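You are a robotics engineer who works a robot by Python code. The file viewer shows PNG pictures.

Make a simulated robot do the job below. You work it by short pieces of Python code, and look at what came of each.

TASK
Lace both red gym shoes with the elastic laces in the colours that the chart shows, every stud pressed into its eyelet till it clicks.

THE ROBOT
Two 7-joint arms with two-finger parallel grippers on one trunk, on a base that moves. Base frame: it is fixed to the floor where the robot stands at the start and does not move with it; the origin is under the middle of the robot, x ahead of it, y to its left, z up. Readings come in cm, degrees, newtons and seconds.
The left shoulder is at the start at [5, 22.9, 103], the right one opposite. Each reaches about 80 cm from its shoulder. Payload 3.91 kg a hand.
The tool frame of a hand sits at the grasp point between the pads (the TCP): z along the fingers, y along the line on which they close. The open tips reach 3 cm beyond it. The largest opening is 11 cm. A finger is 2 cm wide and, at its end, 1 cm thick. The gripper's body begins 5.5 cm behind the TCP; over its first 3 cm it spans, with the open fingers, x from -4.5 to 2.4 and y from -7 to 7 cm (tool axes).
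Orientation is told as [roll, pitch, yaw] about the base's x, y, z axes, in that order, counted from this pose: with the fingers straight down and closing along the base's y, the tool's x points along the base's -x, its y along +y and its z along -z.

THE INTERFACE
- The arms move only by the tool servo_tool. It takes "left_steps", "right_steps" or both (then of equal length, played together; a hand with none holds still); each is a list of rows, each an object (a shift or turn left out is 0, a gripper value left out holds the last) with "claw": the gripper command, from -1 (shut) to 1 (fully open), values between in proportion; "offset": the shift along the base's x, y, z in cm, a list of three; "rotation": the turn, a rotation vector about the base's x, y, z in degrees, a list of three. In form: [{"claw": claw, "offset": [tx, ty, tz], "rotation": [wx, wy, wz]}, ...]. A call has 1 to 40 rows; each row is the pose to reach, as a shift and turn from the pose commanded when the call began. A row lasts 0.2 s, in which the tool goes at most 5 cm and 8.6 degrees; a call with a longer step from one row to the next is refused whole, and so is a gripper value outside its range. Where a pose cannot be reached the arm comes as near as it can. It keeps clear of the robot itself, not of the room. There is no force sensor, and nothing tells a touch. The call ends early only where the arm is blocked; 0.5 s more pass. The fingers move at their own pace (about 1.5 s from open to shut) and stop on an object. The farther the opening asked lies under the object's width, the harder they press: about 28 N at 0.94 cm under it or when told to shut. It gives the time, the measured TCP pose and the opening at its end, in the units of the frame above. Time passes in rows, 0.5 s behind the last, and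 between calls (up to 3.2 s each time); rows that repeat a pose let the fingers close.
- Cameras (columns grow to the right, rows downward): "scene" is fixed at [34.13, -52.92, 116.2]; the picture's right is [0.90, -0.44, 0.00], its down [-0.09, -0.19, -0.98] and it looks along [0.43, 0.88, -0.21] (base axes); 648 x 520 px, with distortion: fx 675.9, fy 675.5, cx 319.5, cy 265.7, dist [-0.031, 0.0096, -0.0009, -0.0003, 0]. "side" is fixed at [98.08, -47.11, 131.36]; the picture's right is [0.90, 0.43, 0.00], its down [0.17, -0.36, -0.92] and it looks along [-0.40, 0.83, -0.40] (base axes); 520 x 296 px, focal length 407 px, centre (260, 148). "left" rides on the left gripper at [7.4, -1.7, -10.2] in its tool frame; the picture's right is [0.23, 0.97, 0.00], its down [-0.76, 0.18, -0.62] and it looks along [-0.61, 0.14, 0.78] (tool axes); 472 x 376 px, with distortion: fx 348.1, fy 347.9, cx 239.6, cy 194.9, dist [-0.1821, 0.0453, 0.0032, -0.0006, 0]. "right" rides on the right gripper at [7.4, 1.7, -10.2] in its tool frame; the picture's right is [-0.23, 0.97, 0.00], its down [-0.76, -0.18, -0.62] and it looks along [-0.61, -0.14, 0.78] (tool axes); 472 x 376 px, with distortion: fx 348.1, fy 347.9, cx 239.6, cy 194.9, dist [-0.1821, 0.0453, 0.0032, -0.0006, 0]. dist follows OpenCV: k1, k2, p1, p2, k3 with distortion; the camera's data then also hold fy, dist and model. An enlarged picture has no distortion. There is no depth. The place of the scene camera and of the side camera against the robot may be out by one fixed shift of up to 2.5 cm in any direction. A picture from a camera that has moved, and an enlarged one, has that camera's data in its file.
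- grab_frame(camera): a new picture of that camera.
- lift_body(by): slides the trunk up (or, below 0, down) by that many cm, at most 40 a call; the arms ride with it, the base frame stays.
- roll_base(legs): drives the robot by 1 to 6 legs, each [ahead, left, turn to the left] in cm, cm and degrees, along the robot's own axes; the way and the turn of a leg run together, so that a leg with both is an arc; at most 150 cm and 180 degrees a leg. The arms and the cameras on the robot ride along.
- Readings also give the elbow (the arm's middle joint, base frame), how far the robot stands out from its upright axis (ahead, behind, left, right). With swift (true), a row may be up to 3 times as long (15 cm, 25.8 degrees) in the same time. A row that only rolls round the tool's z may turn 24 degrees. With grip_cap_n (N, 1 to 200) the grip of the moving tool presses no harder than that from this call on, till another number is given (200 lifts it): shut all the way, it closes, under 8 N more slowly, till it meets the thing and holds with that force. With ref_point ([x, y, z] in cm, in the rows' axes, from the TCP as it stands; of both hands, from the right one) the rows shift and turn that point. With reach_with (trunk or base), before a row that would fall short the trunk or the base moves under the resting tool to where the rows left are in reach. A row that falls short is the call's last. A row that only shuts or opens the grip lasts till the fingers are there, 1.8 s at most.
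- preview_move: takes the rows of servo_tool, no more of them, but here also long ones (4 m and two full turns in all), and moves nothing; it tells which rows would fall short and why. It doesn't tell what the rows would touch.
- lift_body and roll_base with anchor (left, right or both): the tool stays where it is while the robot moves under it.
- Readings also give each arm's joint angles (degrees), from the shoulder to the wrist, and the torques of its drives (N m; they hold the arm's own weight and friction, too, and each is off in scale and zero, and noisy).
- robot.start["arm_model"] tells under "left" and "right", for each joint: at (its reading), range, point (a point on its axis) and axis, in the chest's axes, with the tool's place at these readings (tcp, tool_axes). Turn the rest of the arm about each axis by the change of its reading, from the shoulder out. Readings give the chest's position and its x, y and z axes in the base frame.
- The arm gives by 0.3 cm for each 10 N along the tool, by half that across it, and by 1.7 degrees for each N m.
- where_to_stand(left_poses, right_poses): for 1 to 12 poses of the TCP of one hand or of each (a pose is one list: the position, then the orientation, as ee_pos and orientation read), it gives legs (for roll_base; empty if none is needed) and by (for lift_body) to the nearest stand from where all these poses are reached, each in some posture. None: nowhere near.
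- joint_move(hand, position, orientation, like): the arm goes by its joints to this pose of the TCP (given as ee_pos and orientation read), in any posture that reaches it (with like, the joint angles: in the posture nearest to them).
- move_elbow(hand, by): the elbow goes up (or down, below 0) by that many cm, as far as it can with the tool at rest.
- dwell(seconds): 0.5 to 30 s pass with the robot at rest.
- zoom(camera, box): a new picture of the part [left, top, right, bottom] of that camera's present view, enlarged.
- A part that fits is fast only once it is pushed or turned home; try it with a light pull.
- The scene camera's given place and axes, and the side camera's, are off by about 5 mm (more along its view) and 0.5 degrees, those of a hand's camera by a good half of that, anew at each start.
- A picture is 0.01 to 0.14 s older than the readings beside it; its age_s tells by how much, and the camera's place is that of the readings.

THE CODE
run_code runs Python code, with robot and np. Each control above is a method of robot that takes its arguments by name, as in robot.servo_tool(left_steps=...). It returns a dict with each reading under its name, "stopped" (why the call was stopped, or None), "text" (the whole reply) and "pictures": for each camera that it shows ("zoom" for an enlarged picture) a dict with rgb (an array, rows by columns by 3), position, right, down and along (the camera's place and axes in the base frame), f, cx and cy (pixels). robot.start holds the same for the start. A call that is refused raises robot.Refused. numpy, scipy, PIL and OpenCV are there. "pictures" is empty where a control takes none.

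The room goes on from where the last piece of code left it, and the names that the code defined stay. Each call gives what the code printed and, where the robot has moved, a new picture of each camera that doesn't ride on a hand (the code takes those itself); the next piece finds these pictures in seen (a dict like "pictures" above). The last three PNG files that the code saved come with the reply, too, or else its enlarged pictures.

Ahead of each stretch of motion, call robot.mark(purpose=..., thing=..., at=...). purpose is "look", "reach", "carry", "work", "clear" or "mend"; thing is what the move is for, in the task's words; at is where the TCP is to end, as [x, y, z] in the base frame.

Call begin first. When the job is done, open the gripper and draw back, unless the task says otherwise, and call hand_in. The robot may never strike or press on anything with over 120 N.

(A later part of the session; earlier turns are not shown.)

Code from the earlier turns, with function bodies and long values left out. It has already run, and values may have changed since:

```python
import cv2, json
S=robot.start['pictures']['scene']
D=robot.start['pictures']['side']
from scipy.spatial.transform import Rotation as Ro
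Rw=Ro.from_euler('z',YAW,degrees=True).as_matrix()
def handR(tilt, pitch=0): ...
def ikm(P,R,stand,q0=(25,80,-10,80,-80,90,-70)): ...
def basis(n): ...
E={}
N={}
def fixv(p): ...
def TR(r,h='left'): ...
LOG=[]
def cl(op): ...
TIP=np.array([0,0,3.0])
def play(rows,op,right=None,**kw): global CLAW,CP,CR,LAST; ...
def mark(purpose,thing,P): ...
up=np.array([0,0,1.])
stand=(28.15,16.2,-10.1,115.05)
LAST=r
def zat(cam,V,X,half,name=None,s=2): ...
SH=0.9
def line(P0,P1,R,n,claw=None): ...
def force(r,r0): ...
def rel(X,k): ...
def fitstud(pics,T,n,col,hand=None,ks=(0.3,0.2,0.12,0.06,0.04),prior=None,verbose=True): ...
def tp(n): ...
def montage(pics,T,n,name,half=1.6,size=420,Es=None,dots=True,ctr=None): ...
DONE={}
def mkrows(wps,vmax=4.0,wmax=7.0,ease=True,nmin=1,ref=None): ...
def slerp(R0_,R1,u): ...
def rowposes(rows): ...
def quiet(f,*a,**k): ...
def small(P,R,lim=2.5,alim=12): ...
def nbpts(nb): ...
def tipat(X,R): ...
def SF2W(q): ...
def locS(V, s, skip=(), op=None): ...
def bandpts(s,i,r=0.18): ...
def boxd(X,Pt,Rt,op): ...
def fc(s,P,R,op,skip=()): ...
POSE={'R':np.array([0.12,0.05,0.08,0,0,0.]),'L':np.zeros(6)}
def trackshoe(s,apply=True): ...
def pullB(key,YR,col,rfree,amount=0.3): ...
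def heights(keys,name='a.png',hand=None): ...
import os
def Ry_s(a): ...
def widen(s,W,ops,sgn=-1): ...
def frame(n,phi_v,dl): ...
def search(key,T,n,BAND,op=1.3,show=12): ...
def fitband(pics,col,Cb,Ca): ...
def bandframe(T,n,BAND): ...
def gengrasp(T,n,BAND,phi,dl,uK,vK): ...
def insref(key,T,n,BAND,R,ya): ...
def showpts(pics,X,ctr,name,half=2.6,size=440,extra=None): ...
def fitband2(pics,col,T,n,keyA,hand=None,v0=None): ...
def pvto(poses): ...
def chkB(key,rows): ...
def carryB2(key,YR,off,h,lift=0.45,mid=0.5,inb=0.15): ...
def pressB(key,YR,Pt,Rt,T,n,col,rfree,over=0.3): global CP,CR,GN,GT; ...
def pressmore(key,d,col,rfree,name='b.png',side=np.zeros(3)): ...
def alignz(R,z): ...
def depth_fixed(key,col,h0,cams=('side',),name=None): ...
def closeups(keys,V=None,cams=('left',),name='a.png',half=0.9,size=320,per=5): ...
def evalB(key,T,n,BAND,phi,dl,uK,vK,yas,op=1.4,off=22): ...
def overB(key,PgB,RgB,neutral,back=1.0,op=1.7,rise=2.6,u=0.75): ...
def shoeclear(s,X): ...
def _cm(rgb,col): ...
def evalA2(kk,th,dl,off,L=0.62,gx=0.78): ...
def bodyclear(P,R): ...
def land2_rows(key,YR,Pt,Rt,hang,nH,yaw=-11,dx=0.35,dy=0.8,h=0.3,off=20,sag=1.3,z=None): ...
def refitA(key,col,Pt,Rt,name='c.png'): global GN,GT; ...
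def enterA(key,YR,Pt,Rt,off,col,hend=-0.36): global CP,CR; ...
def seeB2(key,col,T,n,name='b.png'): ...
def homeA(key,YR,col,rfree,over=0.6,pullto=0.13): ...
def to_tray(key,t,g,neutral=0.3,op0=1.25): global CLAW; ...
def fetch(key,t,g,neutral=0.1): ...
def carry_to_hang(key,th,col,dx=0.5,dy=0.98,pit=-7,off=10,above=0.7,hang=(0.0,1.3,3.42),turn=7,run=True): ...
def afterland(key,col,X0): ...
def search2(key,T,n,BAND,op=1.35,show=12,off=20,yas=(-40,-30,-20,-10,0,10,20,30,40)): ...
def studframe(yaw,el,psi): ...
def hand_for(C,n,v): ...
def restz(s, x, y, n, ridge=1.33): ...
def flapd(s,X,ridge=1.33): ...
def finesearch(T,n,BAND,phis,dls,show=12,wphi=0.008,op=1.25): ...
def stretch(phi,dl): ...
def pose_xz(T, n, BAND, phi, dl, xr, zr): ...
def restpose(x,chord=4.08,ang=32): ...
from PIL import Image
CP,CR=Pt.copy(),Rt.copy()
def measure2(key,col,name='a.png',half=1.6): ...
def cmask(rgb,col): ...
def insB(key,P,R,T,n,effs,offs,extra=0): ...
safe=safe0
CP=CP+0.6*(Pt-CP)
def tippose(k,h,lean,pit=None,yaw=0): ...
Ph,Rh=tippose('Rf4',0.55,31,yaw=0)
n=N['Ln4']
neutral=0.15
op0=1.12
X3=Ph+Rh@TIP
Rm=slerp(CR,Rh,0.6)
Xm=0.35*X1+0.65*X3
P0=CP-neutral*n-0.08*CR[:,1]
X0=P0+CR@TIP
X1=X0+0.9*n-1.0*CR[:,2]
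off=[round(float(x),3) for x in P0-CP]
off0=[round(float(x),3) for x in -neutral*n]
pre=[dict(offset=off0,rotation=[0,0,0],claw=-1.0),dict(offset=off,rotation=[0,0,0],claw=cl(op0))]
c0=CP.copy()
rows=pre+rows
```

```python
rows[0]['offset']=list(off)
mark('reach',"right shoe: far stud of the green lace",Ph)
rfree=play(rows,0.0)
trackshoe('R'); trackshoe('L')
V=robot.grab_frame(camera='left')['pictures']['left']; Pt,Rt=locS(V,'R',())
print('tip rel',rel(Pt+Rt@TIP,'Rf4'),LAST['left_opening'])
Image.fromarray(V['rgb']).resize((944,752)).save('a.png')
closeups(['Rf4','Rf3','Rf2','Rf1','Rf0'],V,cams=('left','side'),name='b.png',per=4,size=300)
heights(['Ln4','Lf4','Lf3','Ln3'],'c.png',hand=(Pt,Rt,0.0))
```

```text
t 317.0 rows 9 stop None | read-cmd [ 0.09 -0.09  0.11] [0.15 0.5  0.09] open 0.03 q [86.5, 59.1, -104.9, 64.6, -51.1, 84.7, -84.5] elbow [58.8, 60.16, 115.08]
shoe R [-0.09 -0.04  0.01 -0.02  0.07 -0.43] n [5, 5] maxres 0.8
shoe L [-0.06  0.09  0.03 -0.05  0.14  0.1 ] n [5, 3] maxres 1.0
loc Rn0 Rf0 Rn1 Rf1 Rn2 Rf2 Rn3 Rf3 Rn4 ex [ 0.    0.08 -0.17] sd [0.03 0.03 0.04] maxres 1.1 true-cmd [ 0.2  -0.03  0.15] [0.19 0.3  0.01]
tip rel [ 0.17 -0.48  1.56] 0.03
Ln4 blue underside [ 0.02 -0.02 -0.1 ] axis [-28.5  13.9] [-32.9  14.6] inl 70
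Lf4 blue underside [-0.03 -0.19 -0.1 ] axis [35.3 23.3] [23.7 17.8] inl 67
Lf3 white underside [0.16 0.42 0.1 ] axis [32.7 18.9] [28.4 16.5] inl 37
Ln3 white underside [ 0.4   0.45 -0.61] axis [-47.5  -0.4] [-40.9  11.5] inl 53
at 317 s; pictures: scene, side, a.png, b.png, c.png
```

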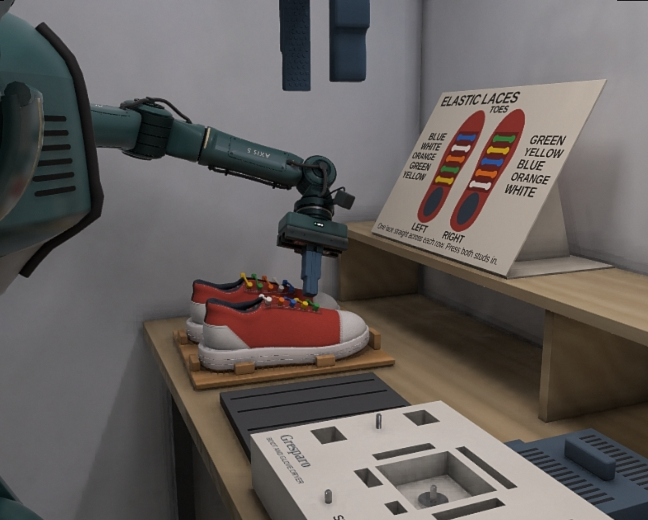

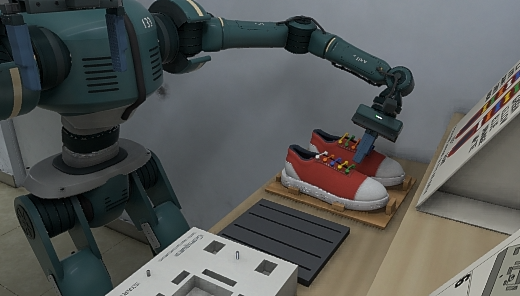

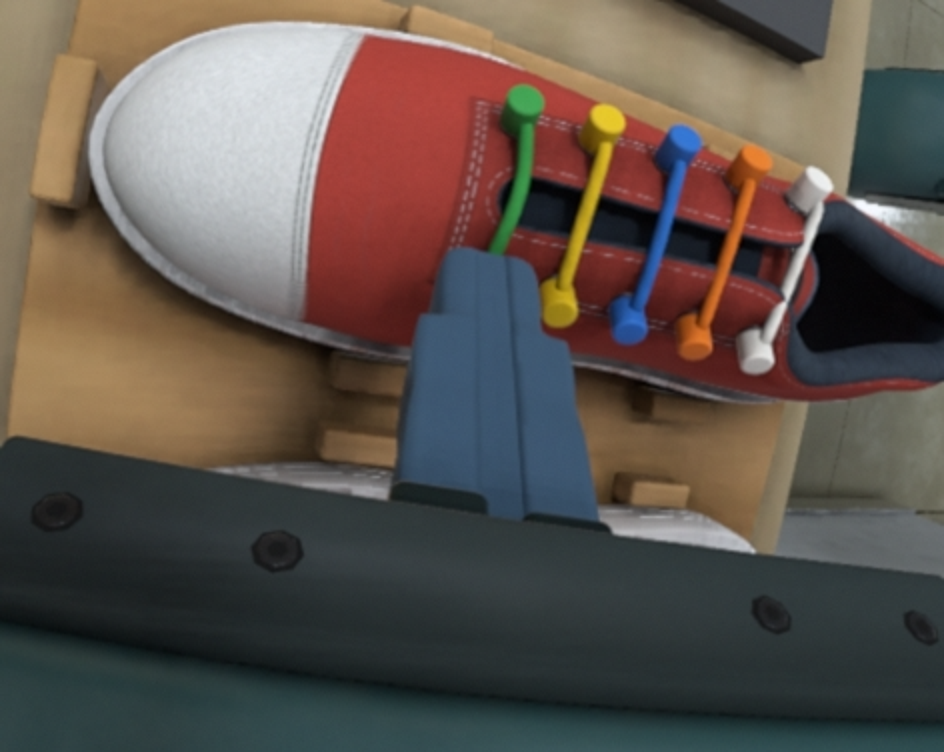

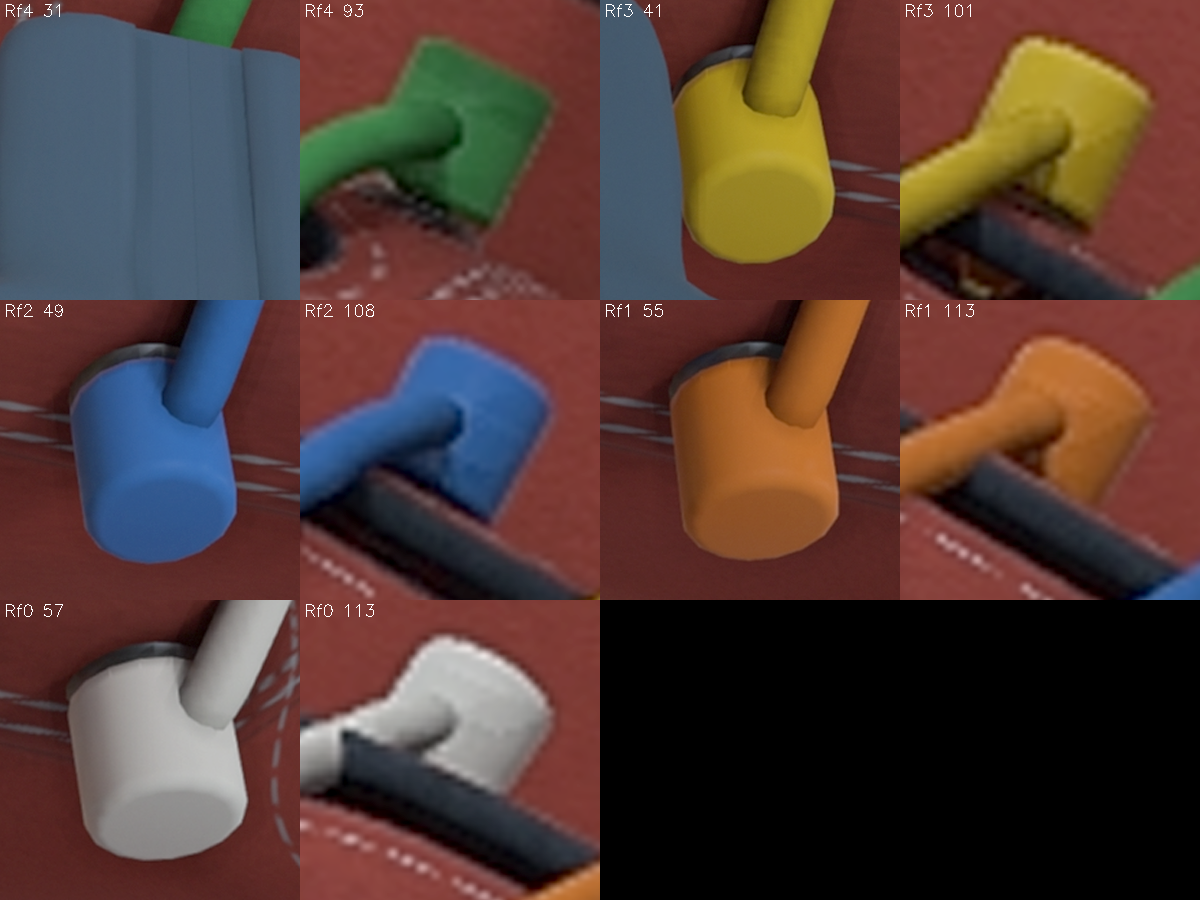

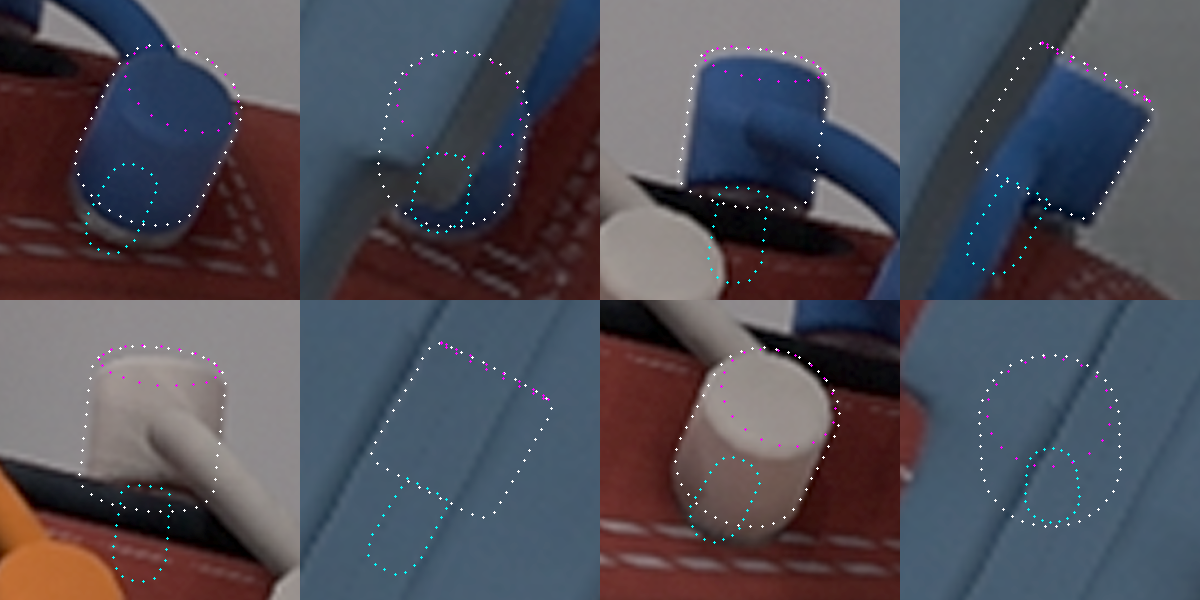

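```python
def topobs(k_):
    pz=zat('side',D,[E[k_]+0.5*N[k_]],44); q=fixv(pz); m=cmask(pz['rgb'],DONE[k_])
    return pz
def sideim(k_):
    X=E[k_]+0.45*N[k_]; pz=zat('side',D,[X],44); montage([pz],E[k_]+(SH-0.06)*N[k_],N[k_],'t.png',half=1.0,size=300,ctr=X); im=np.array(Image.open('t.png')).copy(); os.remove('t.png'); return im
BEF={k_:sideim(k_) for k_ in ['Rf%d'%i for i in range(5)]}
def tipX(k_,h,inb=0.1): 
    a,b,n=basis(N[k_]); return E[k_]+h*n-inb*a
def poked(k_):
    trackshoe('R'); V=robot.grab_frame(camera='left')['pictures']['left']; P1,R1=quiet(locS,V,'R',(k_,))
    F=force(LAST,rfree); print(k_,'tip rel',rel(P1+R1@TIP,k_),'give',round((P1-CP)@N[k_],2),'F',F,round(F@N[k_],1)); return P1,R1
CP,CR=Pt.copy(),Rt.copy()
k_='Rf4'; R=CR
rows=[]
for h in (1.0,0.6,0.22): P=tipat(tipX(k_,h),R); rows+=line(P,P,R,1)
small(P,R,1.6,1); safe(rows,(k_,))
mark('work',"right shoe: press the green lace's far stud home",P)
play(rows,0.0); P1,R1=poked(k_)
Image.fromarray(np.hstack([BEF[k_],sideim(k_)])).save('a.png')
```

```text
3 rows; least clearance finger-shoe, finger-studs, body-shoe, room [0.38 0.06 5.5  6.6 ] every row is in reach
t 317.8 rows 3 stop None | read-cmd [0.11 0.2  0.56] [-0.13 -0.16  0.28] open 0.03 q [85.6, 59.7, -104.8, 65.6, -51.2, 83.3, -84.7] elbow [58.46, 60.53, 114.76]
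shoe R [-0.1  -0.04  0.01 -0.02  0.07 -0.41] n [5, 5] maxres 0.8
Rf4 tip rel [ 0.01 -0.06  0.92] give 0.7 F [ -3.8   -6.9  -12.13] -14.4
at 318 s; pictures: scene, side, a.png
```

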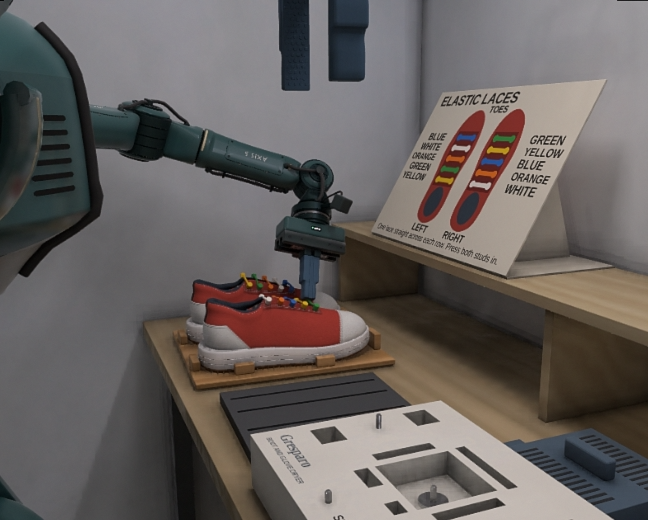

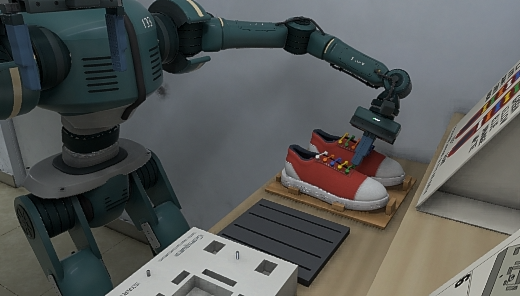

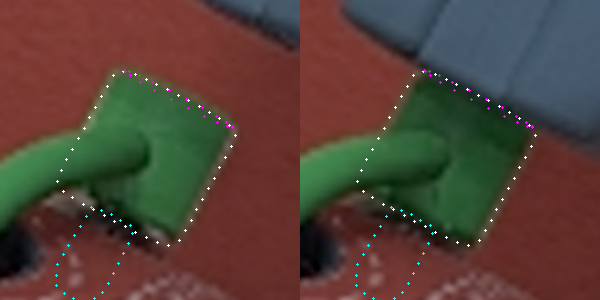

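```python
def poke_next(k0,k1,lean,hend=0.3):
    t_,p_=tp(N[k1]); R=handR(lean,p_); R0=CR.copy()
    Xa=tipX(k0,1.2); Xm=0.5*(tipX(k0,1.55)+tipX(k1,1.55)); Xb=tipX(k1,1.3)
    rows=[]
    for X,u in ((Xa,0.0),(Xm,0.55),(Xb,1.0),(tipX(k1,0.75),1.0),(tipX(k1,hend),1.0)):
        Rr=slerp(R0,R,u); P=tipat(X,Rr); rows+=line(P,P,Rr,1)
    print([[round(boxd(nbpts(k),P,Rr,0.03).min(),2) for k in (k0,k1)] for P,Rr in rowposes(rows)])
    o=np.array([fc('R',P,Rr,0.03,(k0,k1))+[min(bodyclear(P,Rr).values())] for P,Rr in rowposes(rows)]); print(o.min(0)); assert o[:,:4].min()>0.03 and o[:,4].min()>2
    txt=robot.preview_move(left_steps=rows)['text']; assert txt.startswith('every row'),txt
    mark('work',"right shoe: press the %s lace's far stud home"%DONE[k1],P)
    play(rows,0.0); poked(k1)
    Image.fromarray(np.vstack([np.hstack([BEF[k],sideim(k)]) for k in (k0,k1)])).save('a.png')
poke_next('Rf4','Rf3',38)
```

```text
[[np.float64(0.29), np.float64(0.8)], [np.float64(0.61), np.float64(0.64)], [np.float64(0.8), np.float64(0.39)], [np.float64(0.59), np.float64(-0.16)], [np.float64(0.43), np.float64(-0.44)]]
[0.48 0.78 0.37 0.85 3.9 ]
t 319.0 rows 5 stop None | read-cmd [-0.02  0.38  0.33] [-0.12 -0.26  0.19] open 0.03 q [82.7, 66.8, -102.3, 71.7, -46.7, 79.6, -88.9] elbow [55.76, 62.84, 114.58]
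shoe R [-0.1  -0.04  0.01 -0.03  0.08 -0.39] n [5, 5] maxres 0.8
Rf3 tip rel [-0.07  0.02  0.93] give 0.63 F [ -3.81  -9.47 -11.75] -15.6
at 319 s; pictures: scene, side, a.png
```

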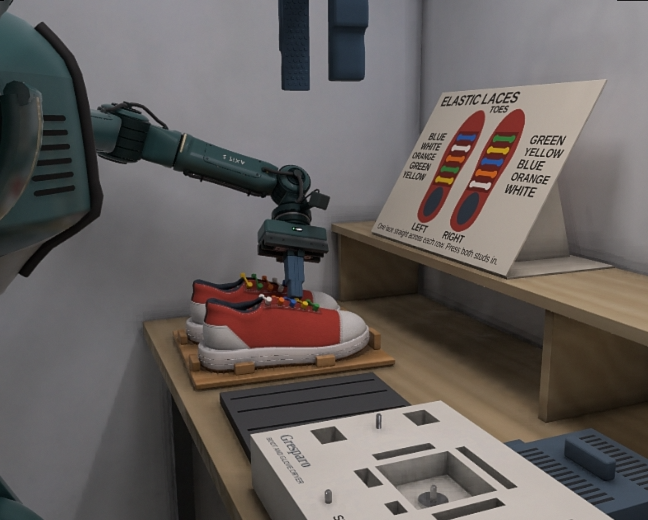

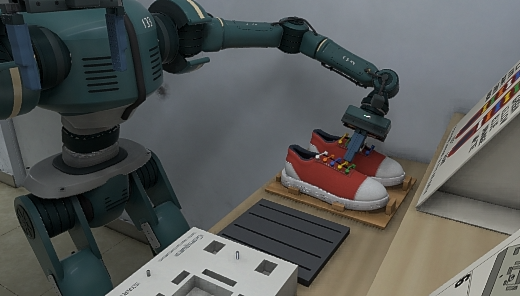

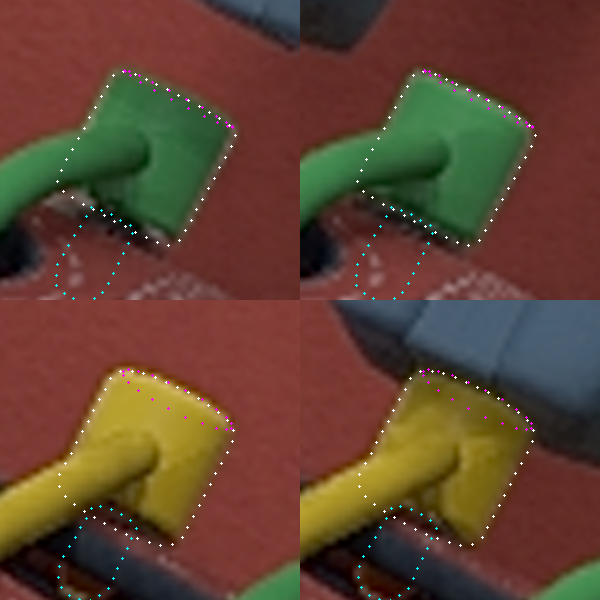

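```python
poke_next('Rf3','Rf2',41,hend=0.4); im1=np.array(Image.open('a.png'))
assert abs(POSE['R'][3])<1.0 if len(POSE['R'])==6 and abs(POSE['R'][3])<50 else True
poke_next('Rf2','Rf1',42,hend=0.42); im2=np.array(Image.open('a.png'))
Image.fromarray(np.hstack([im1,im2])).save('a.png')
```

```text
[[np.float64(0.29), np.float64(0.71)], [np.float64(0.64), np.float64(0.61)], [np.float64(0.77), np.float64(0.36)], [np.float64(0.56), np.float64(-0.17)], [np.float64(0.4), np.float64(-0.42)]]
[0.53 0.85 0.39 0.91 3.3 ]
t 320.4 rows 5 stop None | read-cmd [0.02 0.29 0.16] [ 0.3  -0.16  0.02] open 0.03 q [83.6, 69.9, -104.3, 74.7, -43.8, 79.6, -89.8] elbow [53.93, 63.88, 114.9]
shoe R [-0.1  -0.05  0.01 -0.03  0.1  -0.39] n [5, 5] maxres 0.8
Rf2 tip rel [-0.06 -0.1   0.92] give 0.51 F [-2.   -7.38 -8.79] -11.5
[[np.float64(0.26), np.float64(0.71)], [np.float64(0.59), np.float64(0.61)], [np.float64(0.73), np.float64(0.33)], [np.float64(0.51), np.float64(-0.19)], [np.float64(0.39), np.float64(-0.41)]]
[0.49 0.91 0.4  0.92 2.9 ]
t 321.6 rows 5 stop None | read-cmd [-0.03  0.2   0.25] [ 0.12 -0.08  0.26] open 0.03 q [83.2, 71.8, -104.2, 76.7, -43.2, 81.6, -87.7] elbow [53.63, 64.59, 114.85]
shoe R [-0.1  -0.06  0.02 -0.04  0.09 -0.4 ] n [5, 5] maxres 0.9
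Rf1 tip rel [-0.01 -0.09  0.96] give 0.53 F [-4.03 -7.92 -8.11] -11.8
at 322 s; pictures: scene, side, a.png
```

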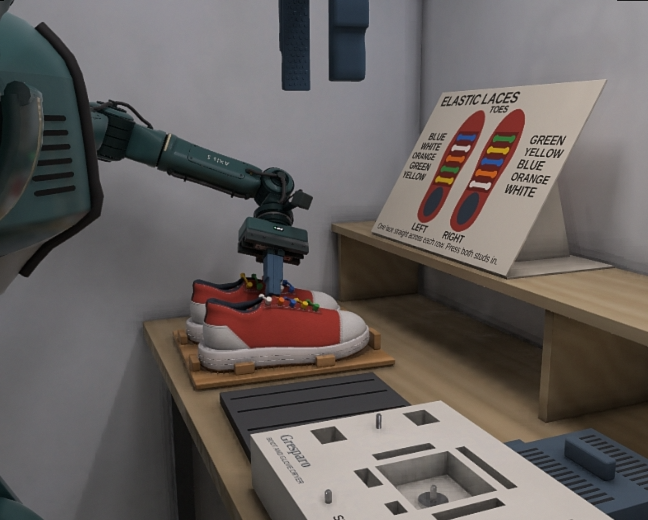

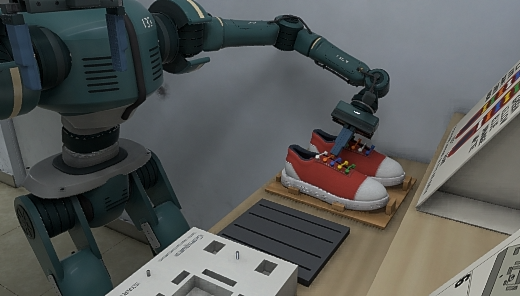

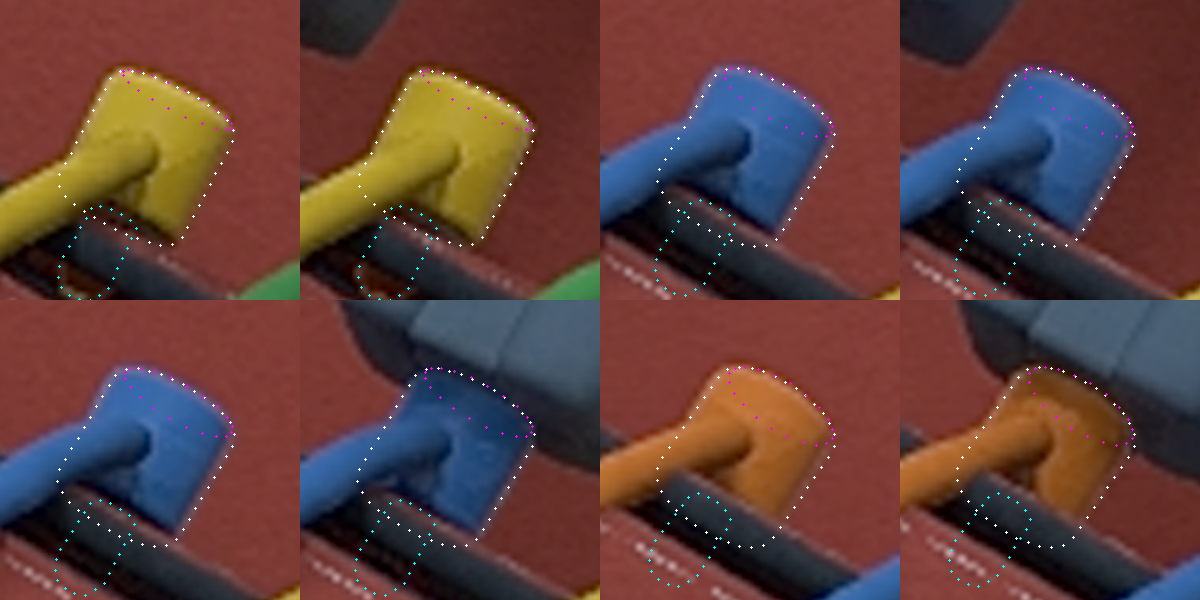

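```python
res={}
for i,(cp,cr,r) in enumerate(LOG):
    P,R=TR(r); X=P+R@np.array([0,0,2.8]); ks=sorted(E,key=lambda k:np.linalg.norm(E[k]+0.7*N[k]-X)); k=ks[0]
    if np.linalg.norm(E[k]+0.7*N[k]-X)<1.1 and r['left_opening']<0.9:
        g=float((P-cp)@N[k]); res.setdefault(k,[]).append((round(g,2),r['time']))
for k in sorted(res): print(k,DONE[k],sorted(res[k],reverse=True)[:3])
```

```text
Lf0 yellow [(0.48, 175.5), (0.12, 174.6), (-0.09, 176.5)]
Lf1 green [(0.52, 216.4), (0.23, 215.7), (-0.04, 214.8)]
Lf2 orange [(0.4, 254.5), (-0.0, 252.5), (-0.01, 253.7)]
Lf3 white [(0.52, 279.1), (0.11, 278.3), (-0.06, 276.9)]
Lf4 blue [(0.46, 304.3), (0.14, 303.5), (-0.02, 305.0)]
Ln0 yellow [(0.45, 202.5), (0.07, 181.2), (-0.23, 203.2)]
Ln1 green [(0.73, 241.9), (0.05, 223.0), (0.02, 242.5)]
Ln2 orange [(0.53, 266.0), (0.04, 266.9), (0.02, 261.1)]
Ln3 white [(0.57, 290.5), (-0.0, 291.3)]
Ln4 blue [(0.62, 314.3), (0.03, 310.4), (-0.06, 314.8)]
Rf0 white [(0.35, 145.6), (0.14, 145.1), (0.02, 144.6)]
Rf1 orange [(0.29, 321.6), (0.1, 102.8), (-0.1, 101.6)]
Rf2 blue [(0.32, 320.4), (0.15, 76.0), (-0.11, 73.2)]
Rf3 yellow [(0.48, 319.0), (0.1, 44.6), (-0.12, 42.4)]
Rf4 green [(0.59, 317.8), (0.29, 19.6), (-0.19, 20.2)]
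Rn0 white [(0.39, 156.9), (-0.09, 152.0), (-0.11, 157.6)]
Rn1 orange [(0.38, 127.5), (0.37, 127.0), (-0.19, 128.3)]
Rn2 blue [(0.61, 133.4), (0.54, 89.9), (0.42, 132.9)]
Rn3 yellow [(0.62, 162.7), (0.44, 162.2), (0.41, 56.8)]
Rn4 green [(0.62, 164.1), (0.3, 30.5), (0.05, 31.8)]
at 322 s; pictures: none, as the robot has not moved
```

```python
Re=handR(26,8); Xe=SF2W([63.5,57.5,100.0]); Pe=tipat(Xe,Re)
X1=tipX('Rf1',2.0); R1_=CR; X2=X1+0.45*(Xe-X1)+0.8*up; R2_=slerp(CR,Re,0.55)
rows,op=mkrows([(tipat(X1,R1_),R1_,0.0),(tipat(X2,R2_),R2_,4.0),(Pe,Re,11.0)],vmax=2.6)
safe(rows,('Rf1',))
for (P,R),r_ in zip(rowposes(rows),rows): print((Rw.T@(P+R@TIP)).round(1),tp(-R[:,2]),round((r_['claw']+1)*5.5,1),min(bodyclear(P,R).values()))
print(ikm(Pe,Re,stand,LAST['left_joint angles']))
```

```text
6 rows; least clearance finger-shoe, finger-studs, body-shoe, room [1.69 0.48 4.3  9.  ] every row is in reach
[68.8 54.9 88.8] [42.  16.1] 0.0 2.8
[68.6 55.6 90.3] [41.  15.6] 0.4 4.0
[67.2 56.  93.3] [35.9 12.8] 2.6 7.0
[65.8 56.5 96.1] [31.5 10.6] 5.2 10.0
[64.5 57.1 98.4] [28.2  9.1] 8.3 11.4
[ 63.5  57.5 100. ] [26.  8.] 11.0 11.7
(array([ 95.,  87., -87.,  99., -61.,  97., -69.]), 0.0, array([ 46.,  68., 115.]))
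at 322 s; pictures: scene, side
```

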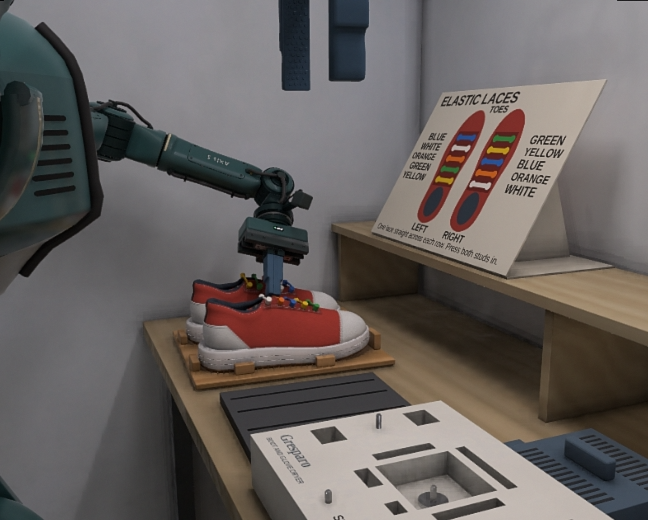

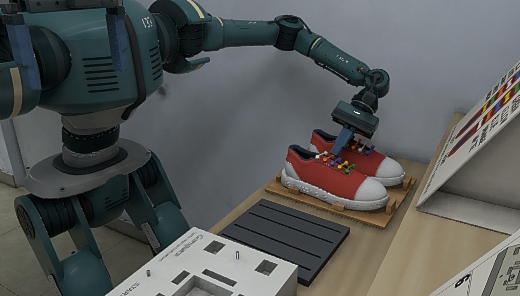

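```python
V=robot.grab_frame(camera='left')['pictures']['left']; Pt,Rt=locS(V,'R',('Rf1',))
closeups(['Rf0','Rf2','Rf3','Rf4','Rn0','Rn1','Rn2','Rn3'],V,cams=('left',),name='a.png',per=4,size=330,half=0.8)
for X,l in [([63.5,57.5,100],26),([66,57,100],24),([66,56,100],24),([67,57,101],22)]:
    R=handR(l,8); P=tipat(SF2W(X),R); c=P+R@[7.4,-1.7,-10.2]; o=c-E['Ln0']; o/=np.linalg.norm(o)
    print(X,l,ikm(P,R,stand,LAST['left_joint angles']),round(np.degrees(np.arccos(o@N['Ln0']))))
```

```text
loc Rn1 Rn2 Rf2 Rn3 Rf3 Rn4 Rf4 ex [ 0.05 -0.09 -0.13] sd [0.03 0.03 0.04] maxres 0.9 true-cmd [0.11 0.42 0.31] [ 0.07 -0.14  0.32]
[63.5, 57.5, 100] 26 (array([ 95.,  87., -87.,  99., -61.,  97., -69.]), 0.0, array([ 46.,  68., 115.])) 42
[66, 57, 100] 24 (array([105.,  82., -99.,  95., -62.,  96., -69.]), 0.0, array([ 48.,  67., 116.])) 39
[66, 56, 100] 24 (array([105.,  81., -98.,  97., -62.,  95., -68.]), 0.0, array([ 49.,  67., 116.])) 37
[67, 57, 101] 22 (array([ 111.,   79., -103.,   94.,  -62.,   97.,  -69.]), 0.0, array([ 50.,  66., 117.])) 39
at 322 s; pictures: a.png
```

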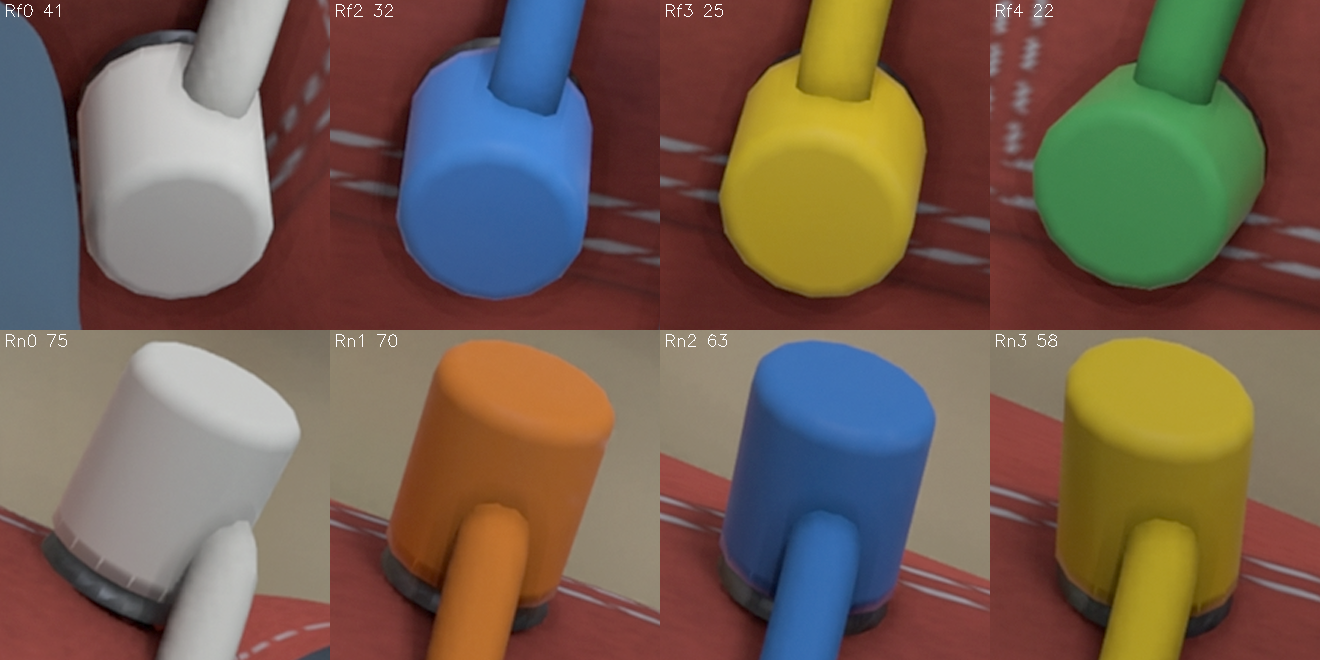

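```python
Re=handR(24,8); Xe=SF2W([66,57,100.5]); Pe=tipat(Xe,Re)
X1=tipX('Rf1',2.0); X2=X1+0.45*(Xe-X1)+0.8*up; R2_=slerp(CR,Re,0.55)
rows,op=mkrows([(tipat(X1,CR),CR,0.0),(tipat(X2,R2_),R2_,5.0),(Pe,Re,11.0)],vmax=2.2)
safe(rows,('Rf1',))
mark('clear','both laced shoes',Pe)
play(rows,op)
trackshoe('R'); trackshoe('L')
V=robot.grab_frame(camera='left')['pictures']['left']
Image.fromarray(V['rgb']).resize((944,752),Image.BICUBIC).save('a.png')
Pt,Rt=locS(V,'L',())
closeups(['Ln%d'%i for i in range(5)]+['Lf%d'%i for i in range(5)],V,cams=('left',),name='b.png',per=5,size=280,half=0.9)
```

```text
7 rows; least clearance finger-shoe, finger-studs, body-shoe, room [1.63 0.45 4.2  9.  ] every row is in reach
t 323.5 rows 7 stop None | read-cmd [-0.27 -0.09 -0.15] [ 0.14 -0.23  0.15] open 10.99 q [101.0, 82.9, -96.2, 96.8, -63.0, 94.2, -69.5] elbow [48.23, 66.94, 118.01]
shoe R [-0.1  -0.05  0.01 -0.04  0.08 -0.4 ] n [5, 5] maxres 0.9
shoe L [-0.06  0.09  0.03 -0.05  0.22  0.11] n [5, 3] maxres 1.0
loc Rn0 Ln0 Rf0 Ln1 Rf1 Ln2 Ln3 ex [ 0.03 -0.11 -0.02] sd [0.05 0.05 0.07] maxres 0.8 true-cmd [-0.08  0.04 -0.13] [-0.   -0.22  0.17]
at 323 s; pictures: scene, side, a.png, b.png
```

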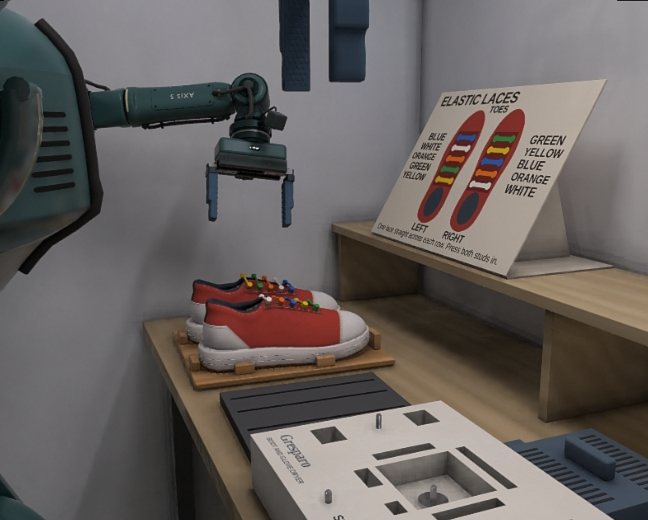

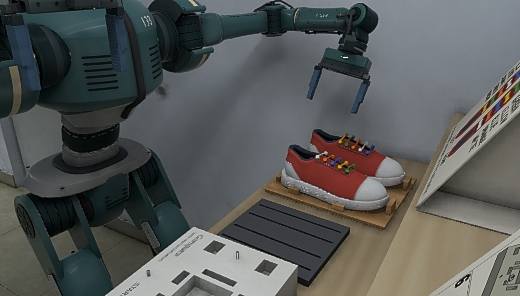

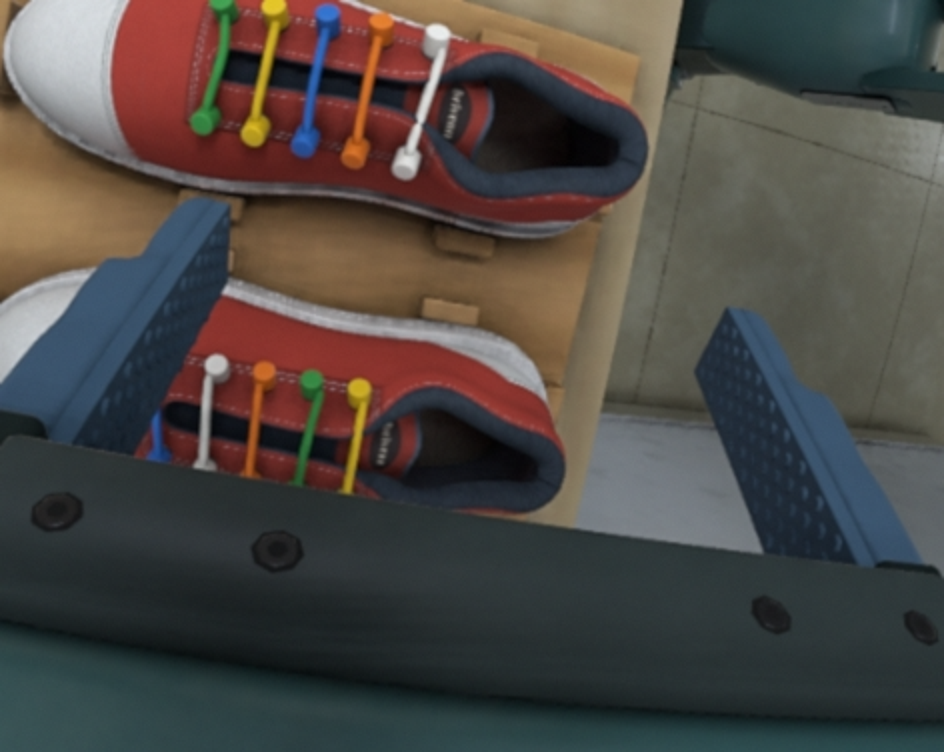

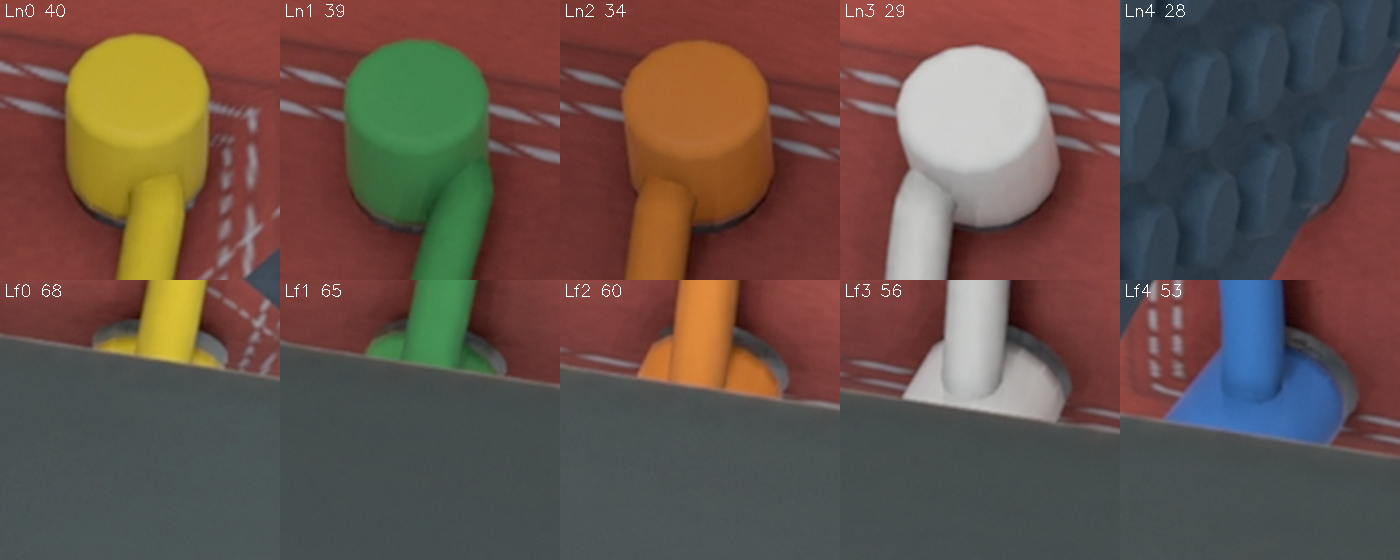

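```python
closeups(['Lf4','Lf3','Ln4','Rf4'],V,cams=('left','scene','side'),name='a.png',per=3,size=380,half=0.85)
heights(['Lf4','Ln4','Lf3','Ln3','Rf4','Rf3'],'b.png')
z1=robot.zoom(camera='scene',box=[385,80,605,256])['pictures']['zoom']['rgb']
z2=robot.zoom(camera='side',box=[285,120,415,194])['pictures']['zoom']['rgb']
Image.fromarray(np.hstack([z1,cv2.resize(z2,(913,520),interpolation=cv2.INTER_CUBIC)])).save('c.png')
```

```text
Lf4 blue underside [ 0.04 -0.04 -0.06] axis [27.7 17.6] [23.8 17.9] inl 93
Ln4 blue underside [ 0.02 -0.   -0.09] axis [-32.   13.7] [-32.9  14.7] inl 99
Lf3 white underside [ 0.05  0.   -0.05] axis [26.9 14.7] [28.4 16.6] inl 75
Ln3 white underside [ 0.01 -0.01 -0.04] axis [-40.5   6.5] [-40.8  11.6] inl 89
Rf4 green underside [-0.02 -0.04 -0.08] axis [36.9 13.9] [32.9 14.8] inl 73
Rf3 yellow underside [-0.01 -0.03 -0.07] axis [41.6  9.3] [40.9 11.7] inl 68
at 323 s; pictures: a.png, b.png, c.png
```

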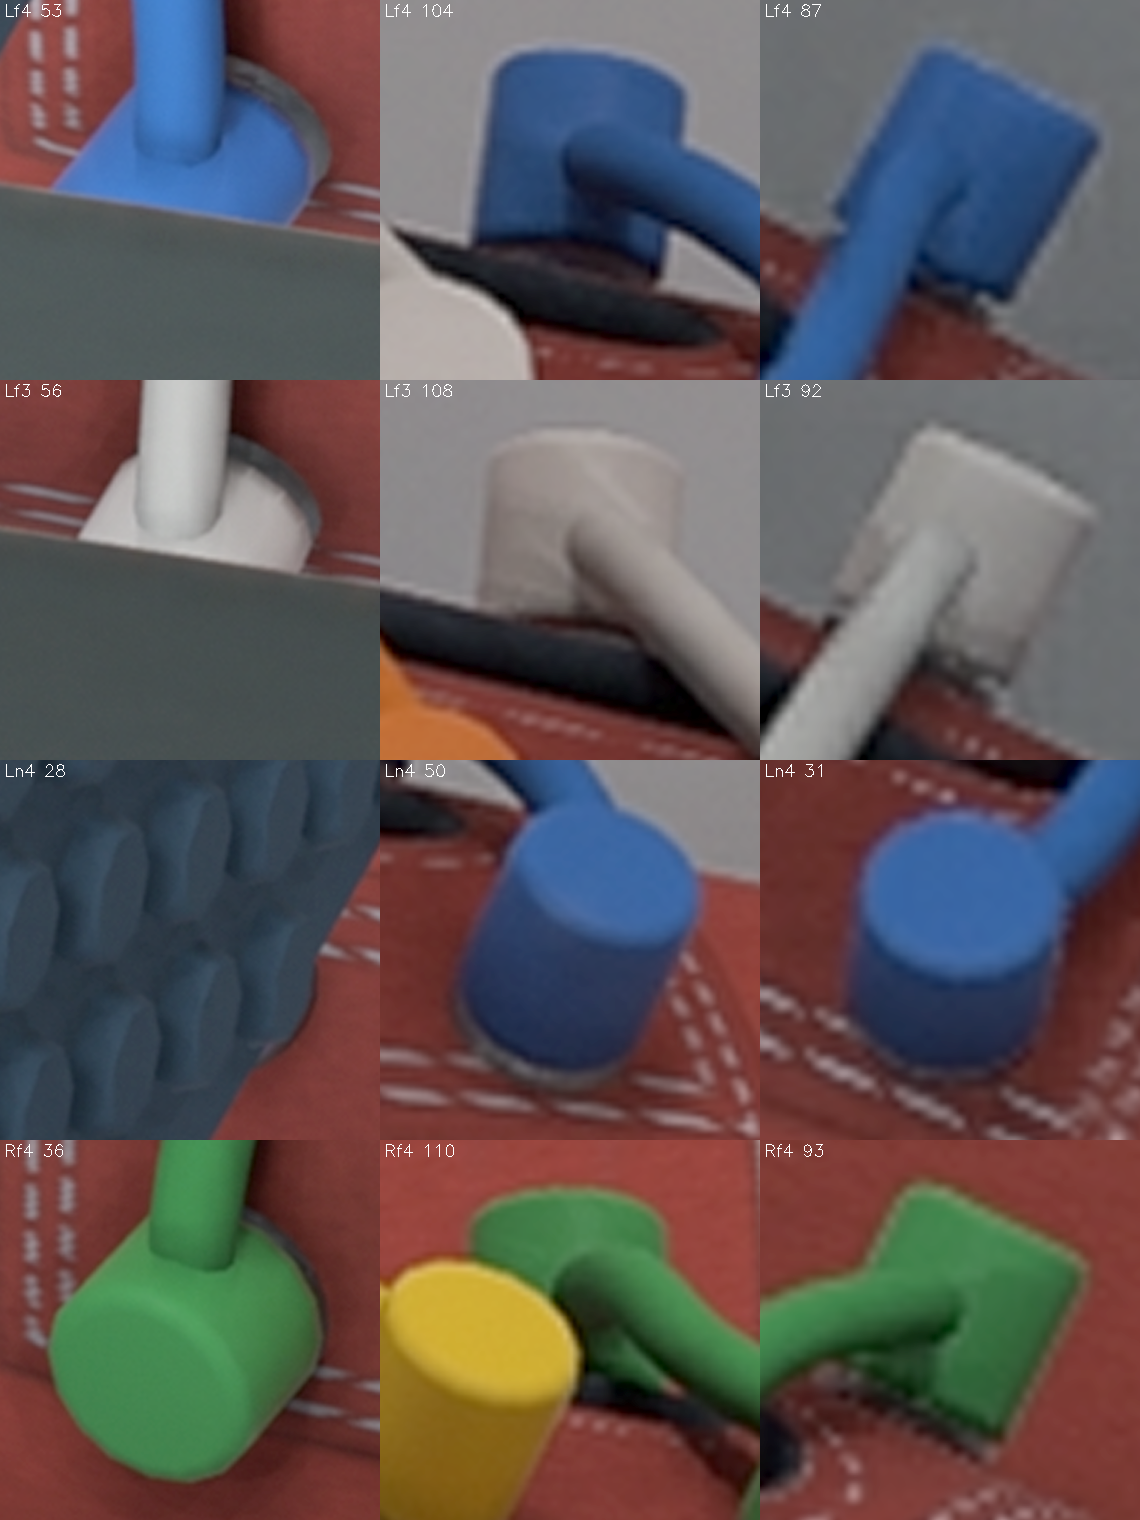

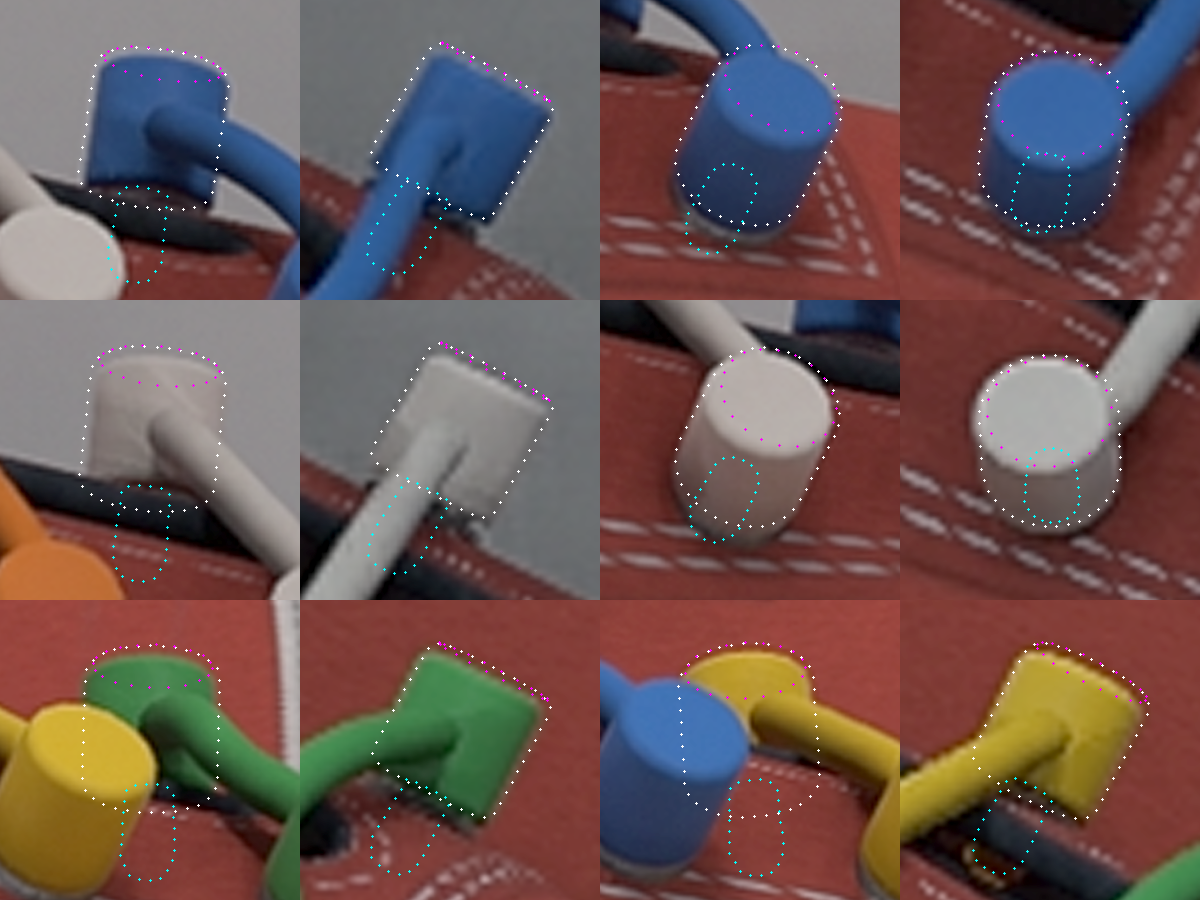

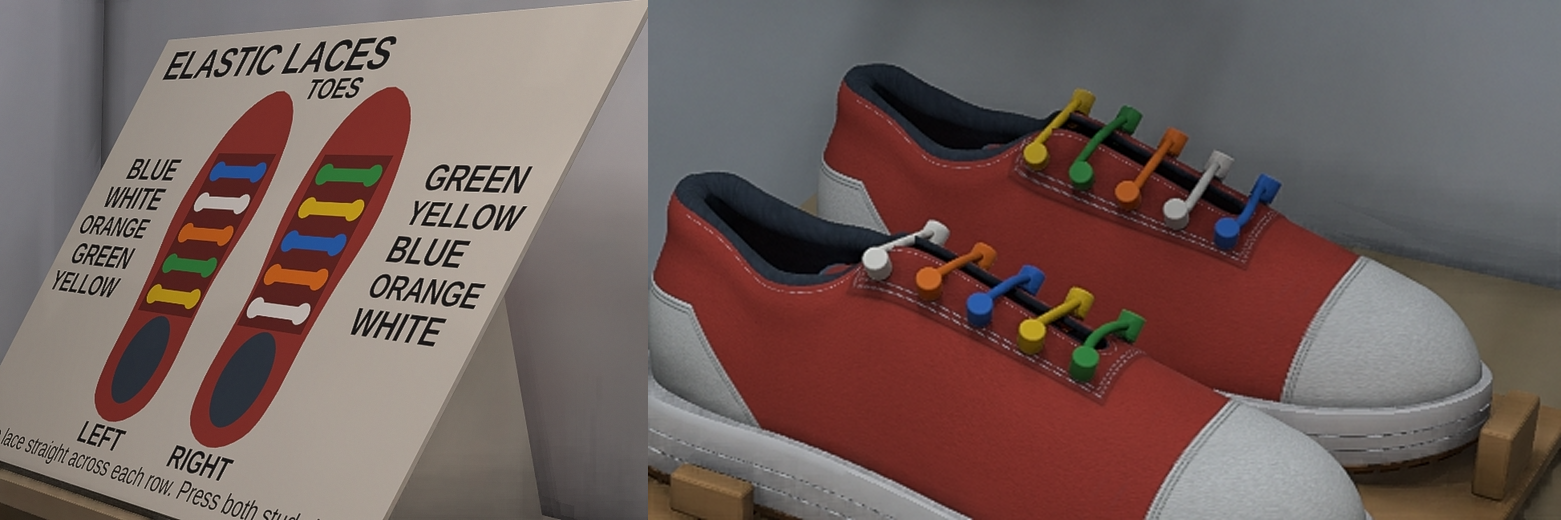

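```python
for k_ in ['Ln0','Ln1','Ln2','Ln3']:
    pb_=[zat('left',V,[E[k_]+0.4*N[k_]],30),zat('scene',S,[E[k_]],54),zat('side',D,[E[k_]],44)]
    out=[]
    for pr in (lambda T,n:(n-N[k_])/0.15, lambda T,n:np.r_[(n-N[k_])/0.15,rel(T-1.1*n,k_)[:2]/0.015]):
        T,n=fitstud(pb_,E[k_]+(SH-0.06)*N[k_],N[k_],DONE[k_],ks=(0.1,0.06,0.04,0.03),verbose=False,prior=pr); out.append((rel(T-SH*n,k_),tp(n)-tp(N[k_]),fitstud.inl))
    print(k_,*out)
closeups(['Ln1','Ln2','Ln3'],V,cams=('left','scene','side'),name='a.png',per=3,size=440,half=0.8)
```

```text
Ln0 (array([ 0.03, -0.04, -0.04]), array([ 3. , -3.5]), 137) (array([ 0.02, -0.03, -0.04]), array([ 2.7, -3.2]), 138)
Ln1 (array([ 0.02, -0.06, -0.07]), array([ 7. , -5.3]), 135) (array([ 0.02, -0.06, -0.07]), array([ 6.7, -5.5]), 124)
Ln2 (array([ 0.02, -0.03, -0.06]), array([ 2.9, -4.2]), 119) (array([ 0.02, -0.01, -0.06]), array([ 0.9, -3.7]), 124)
Ln3 (array([ 0.02,  0.  , -0.07]), array([ 0.8, -5.1]), 138) (array([ 0.02,  0.  , -0.07]), array([ 0.8, -5. ]), 138)
at 323 s; pictures: a.png
```

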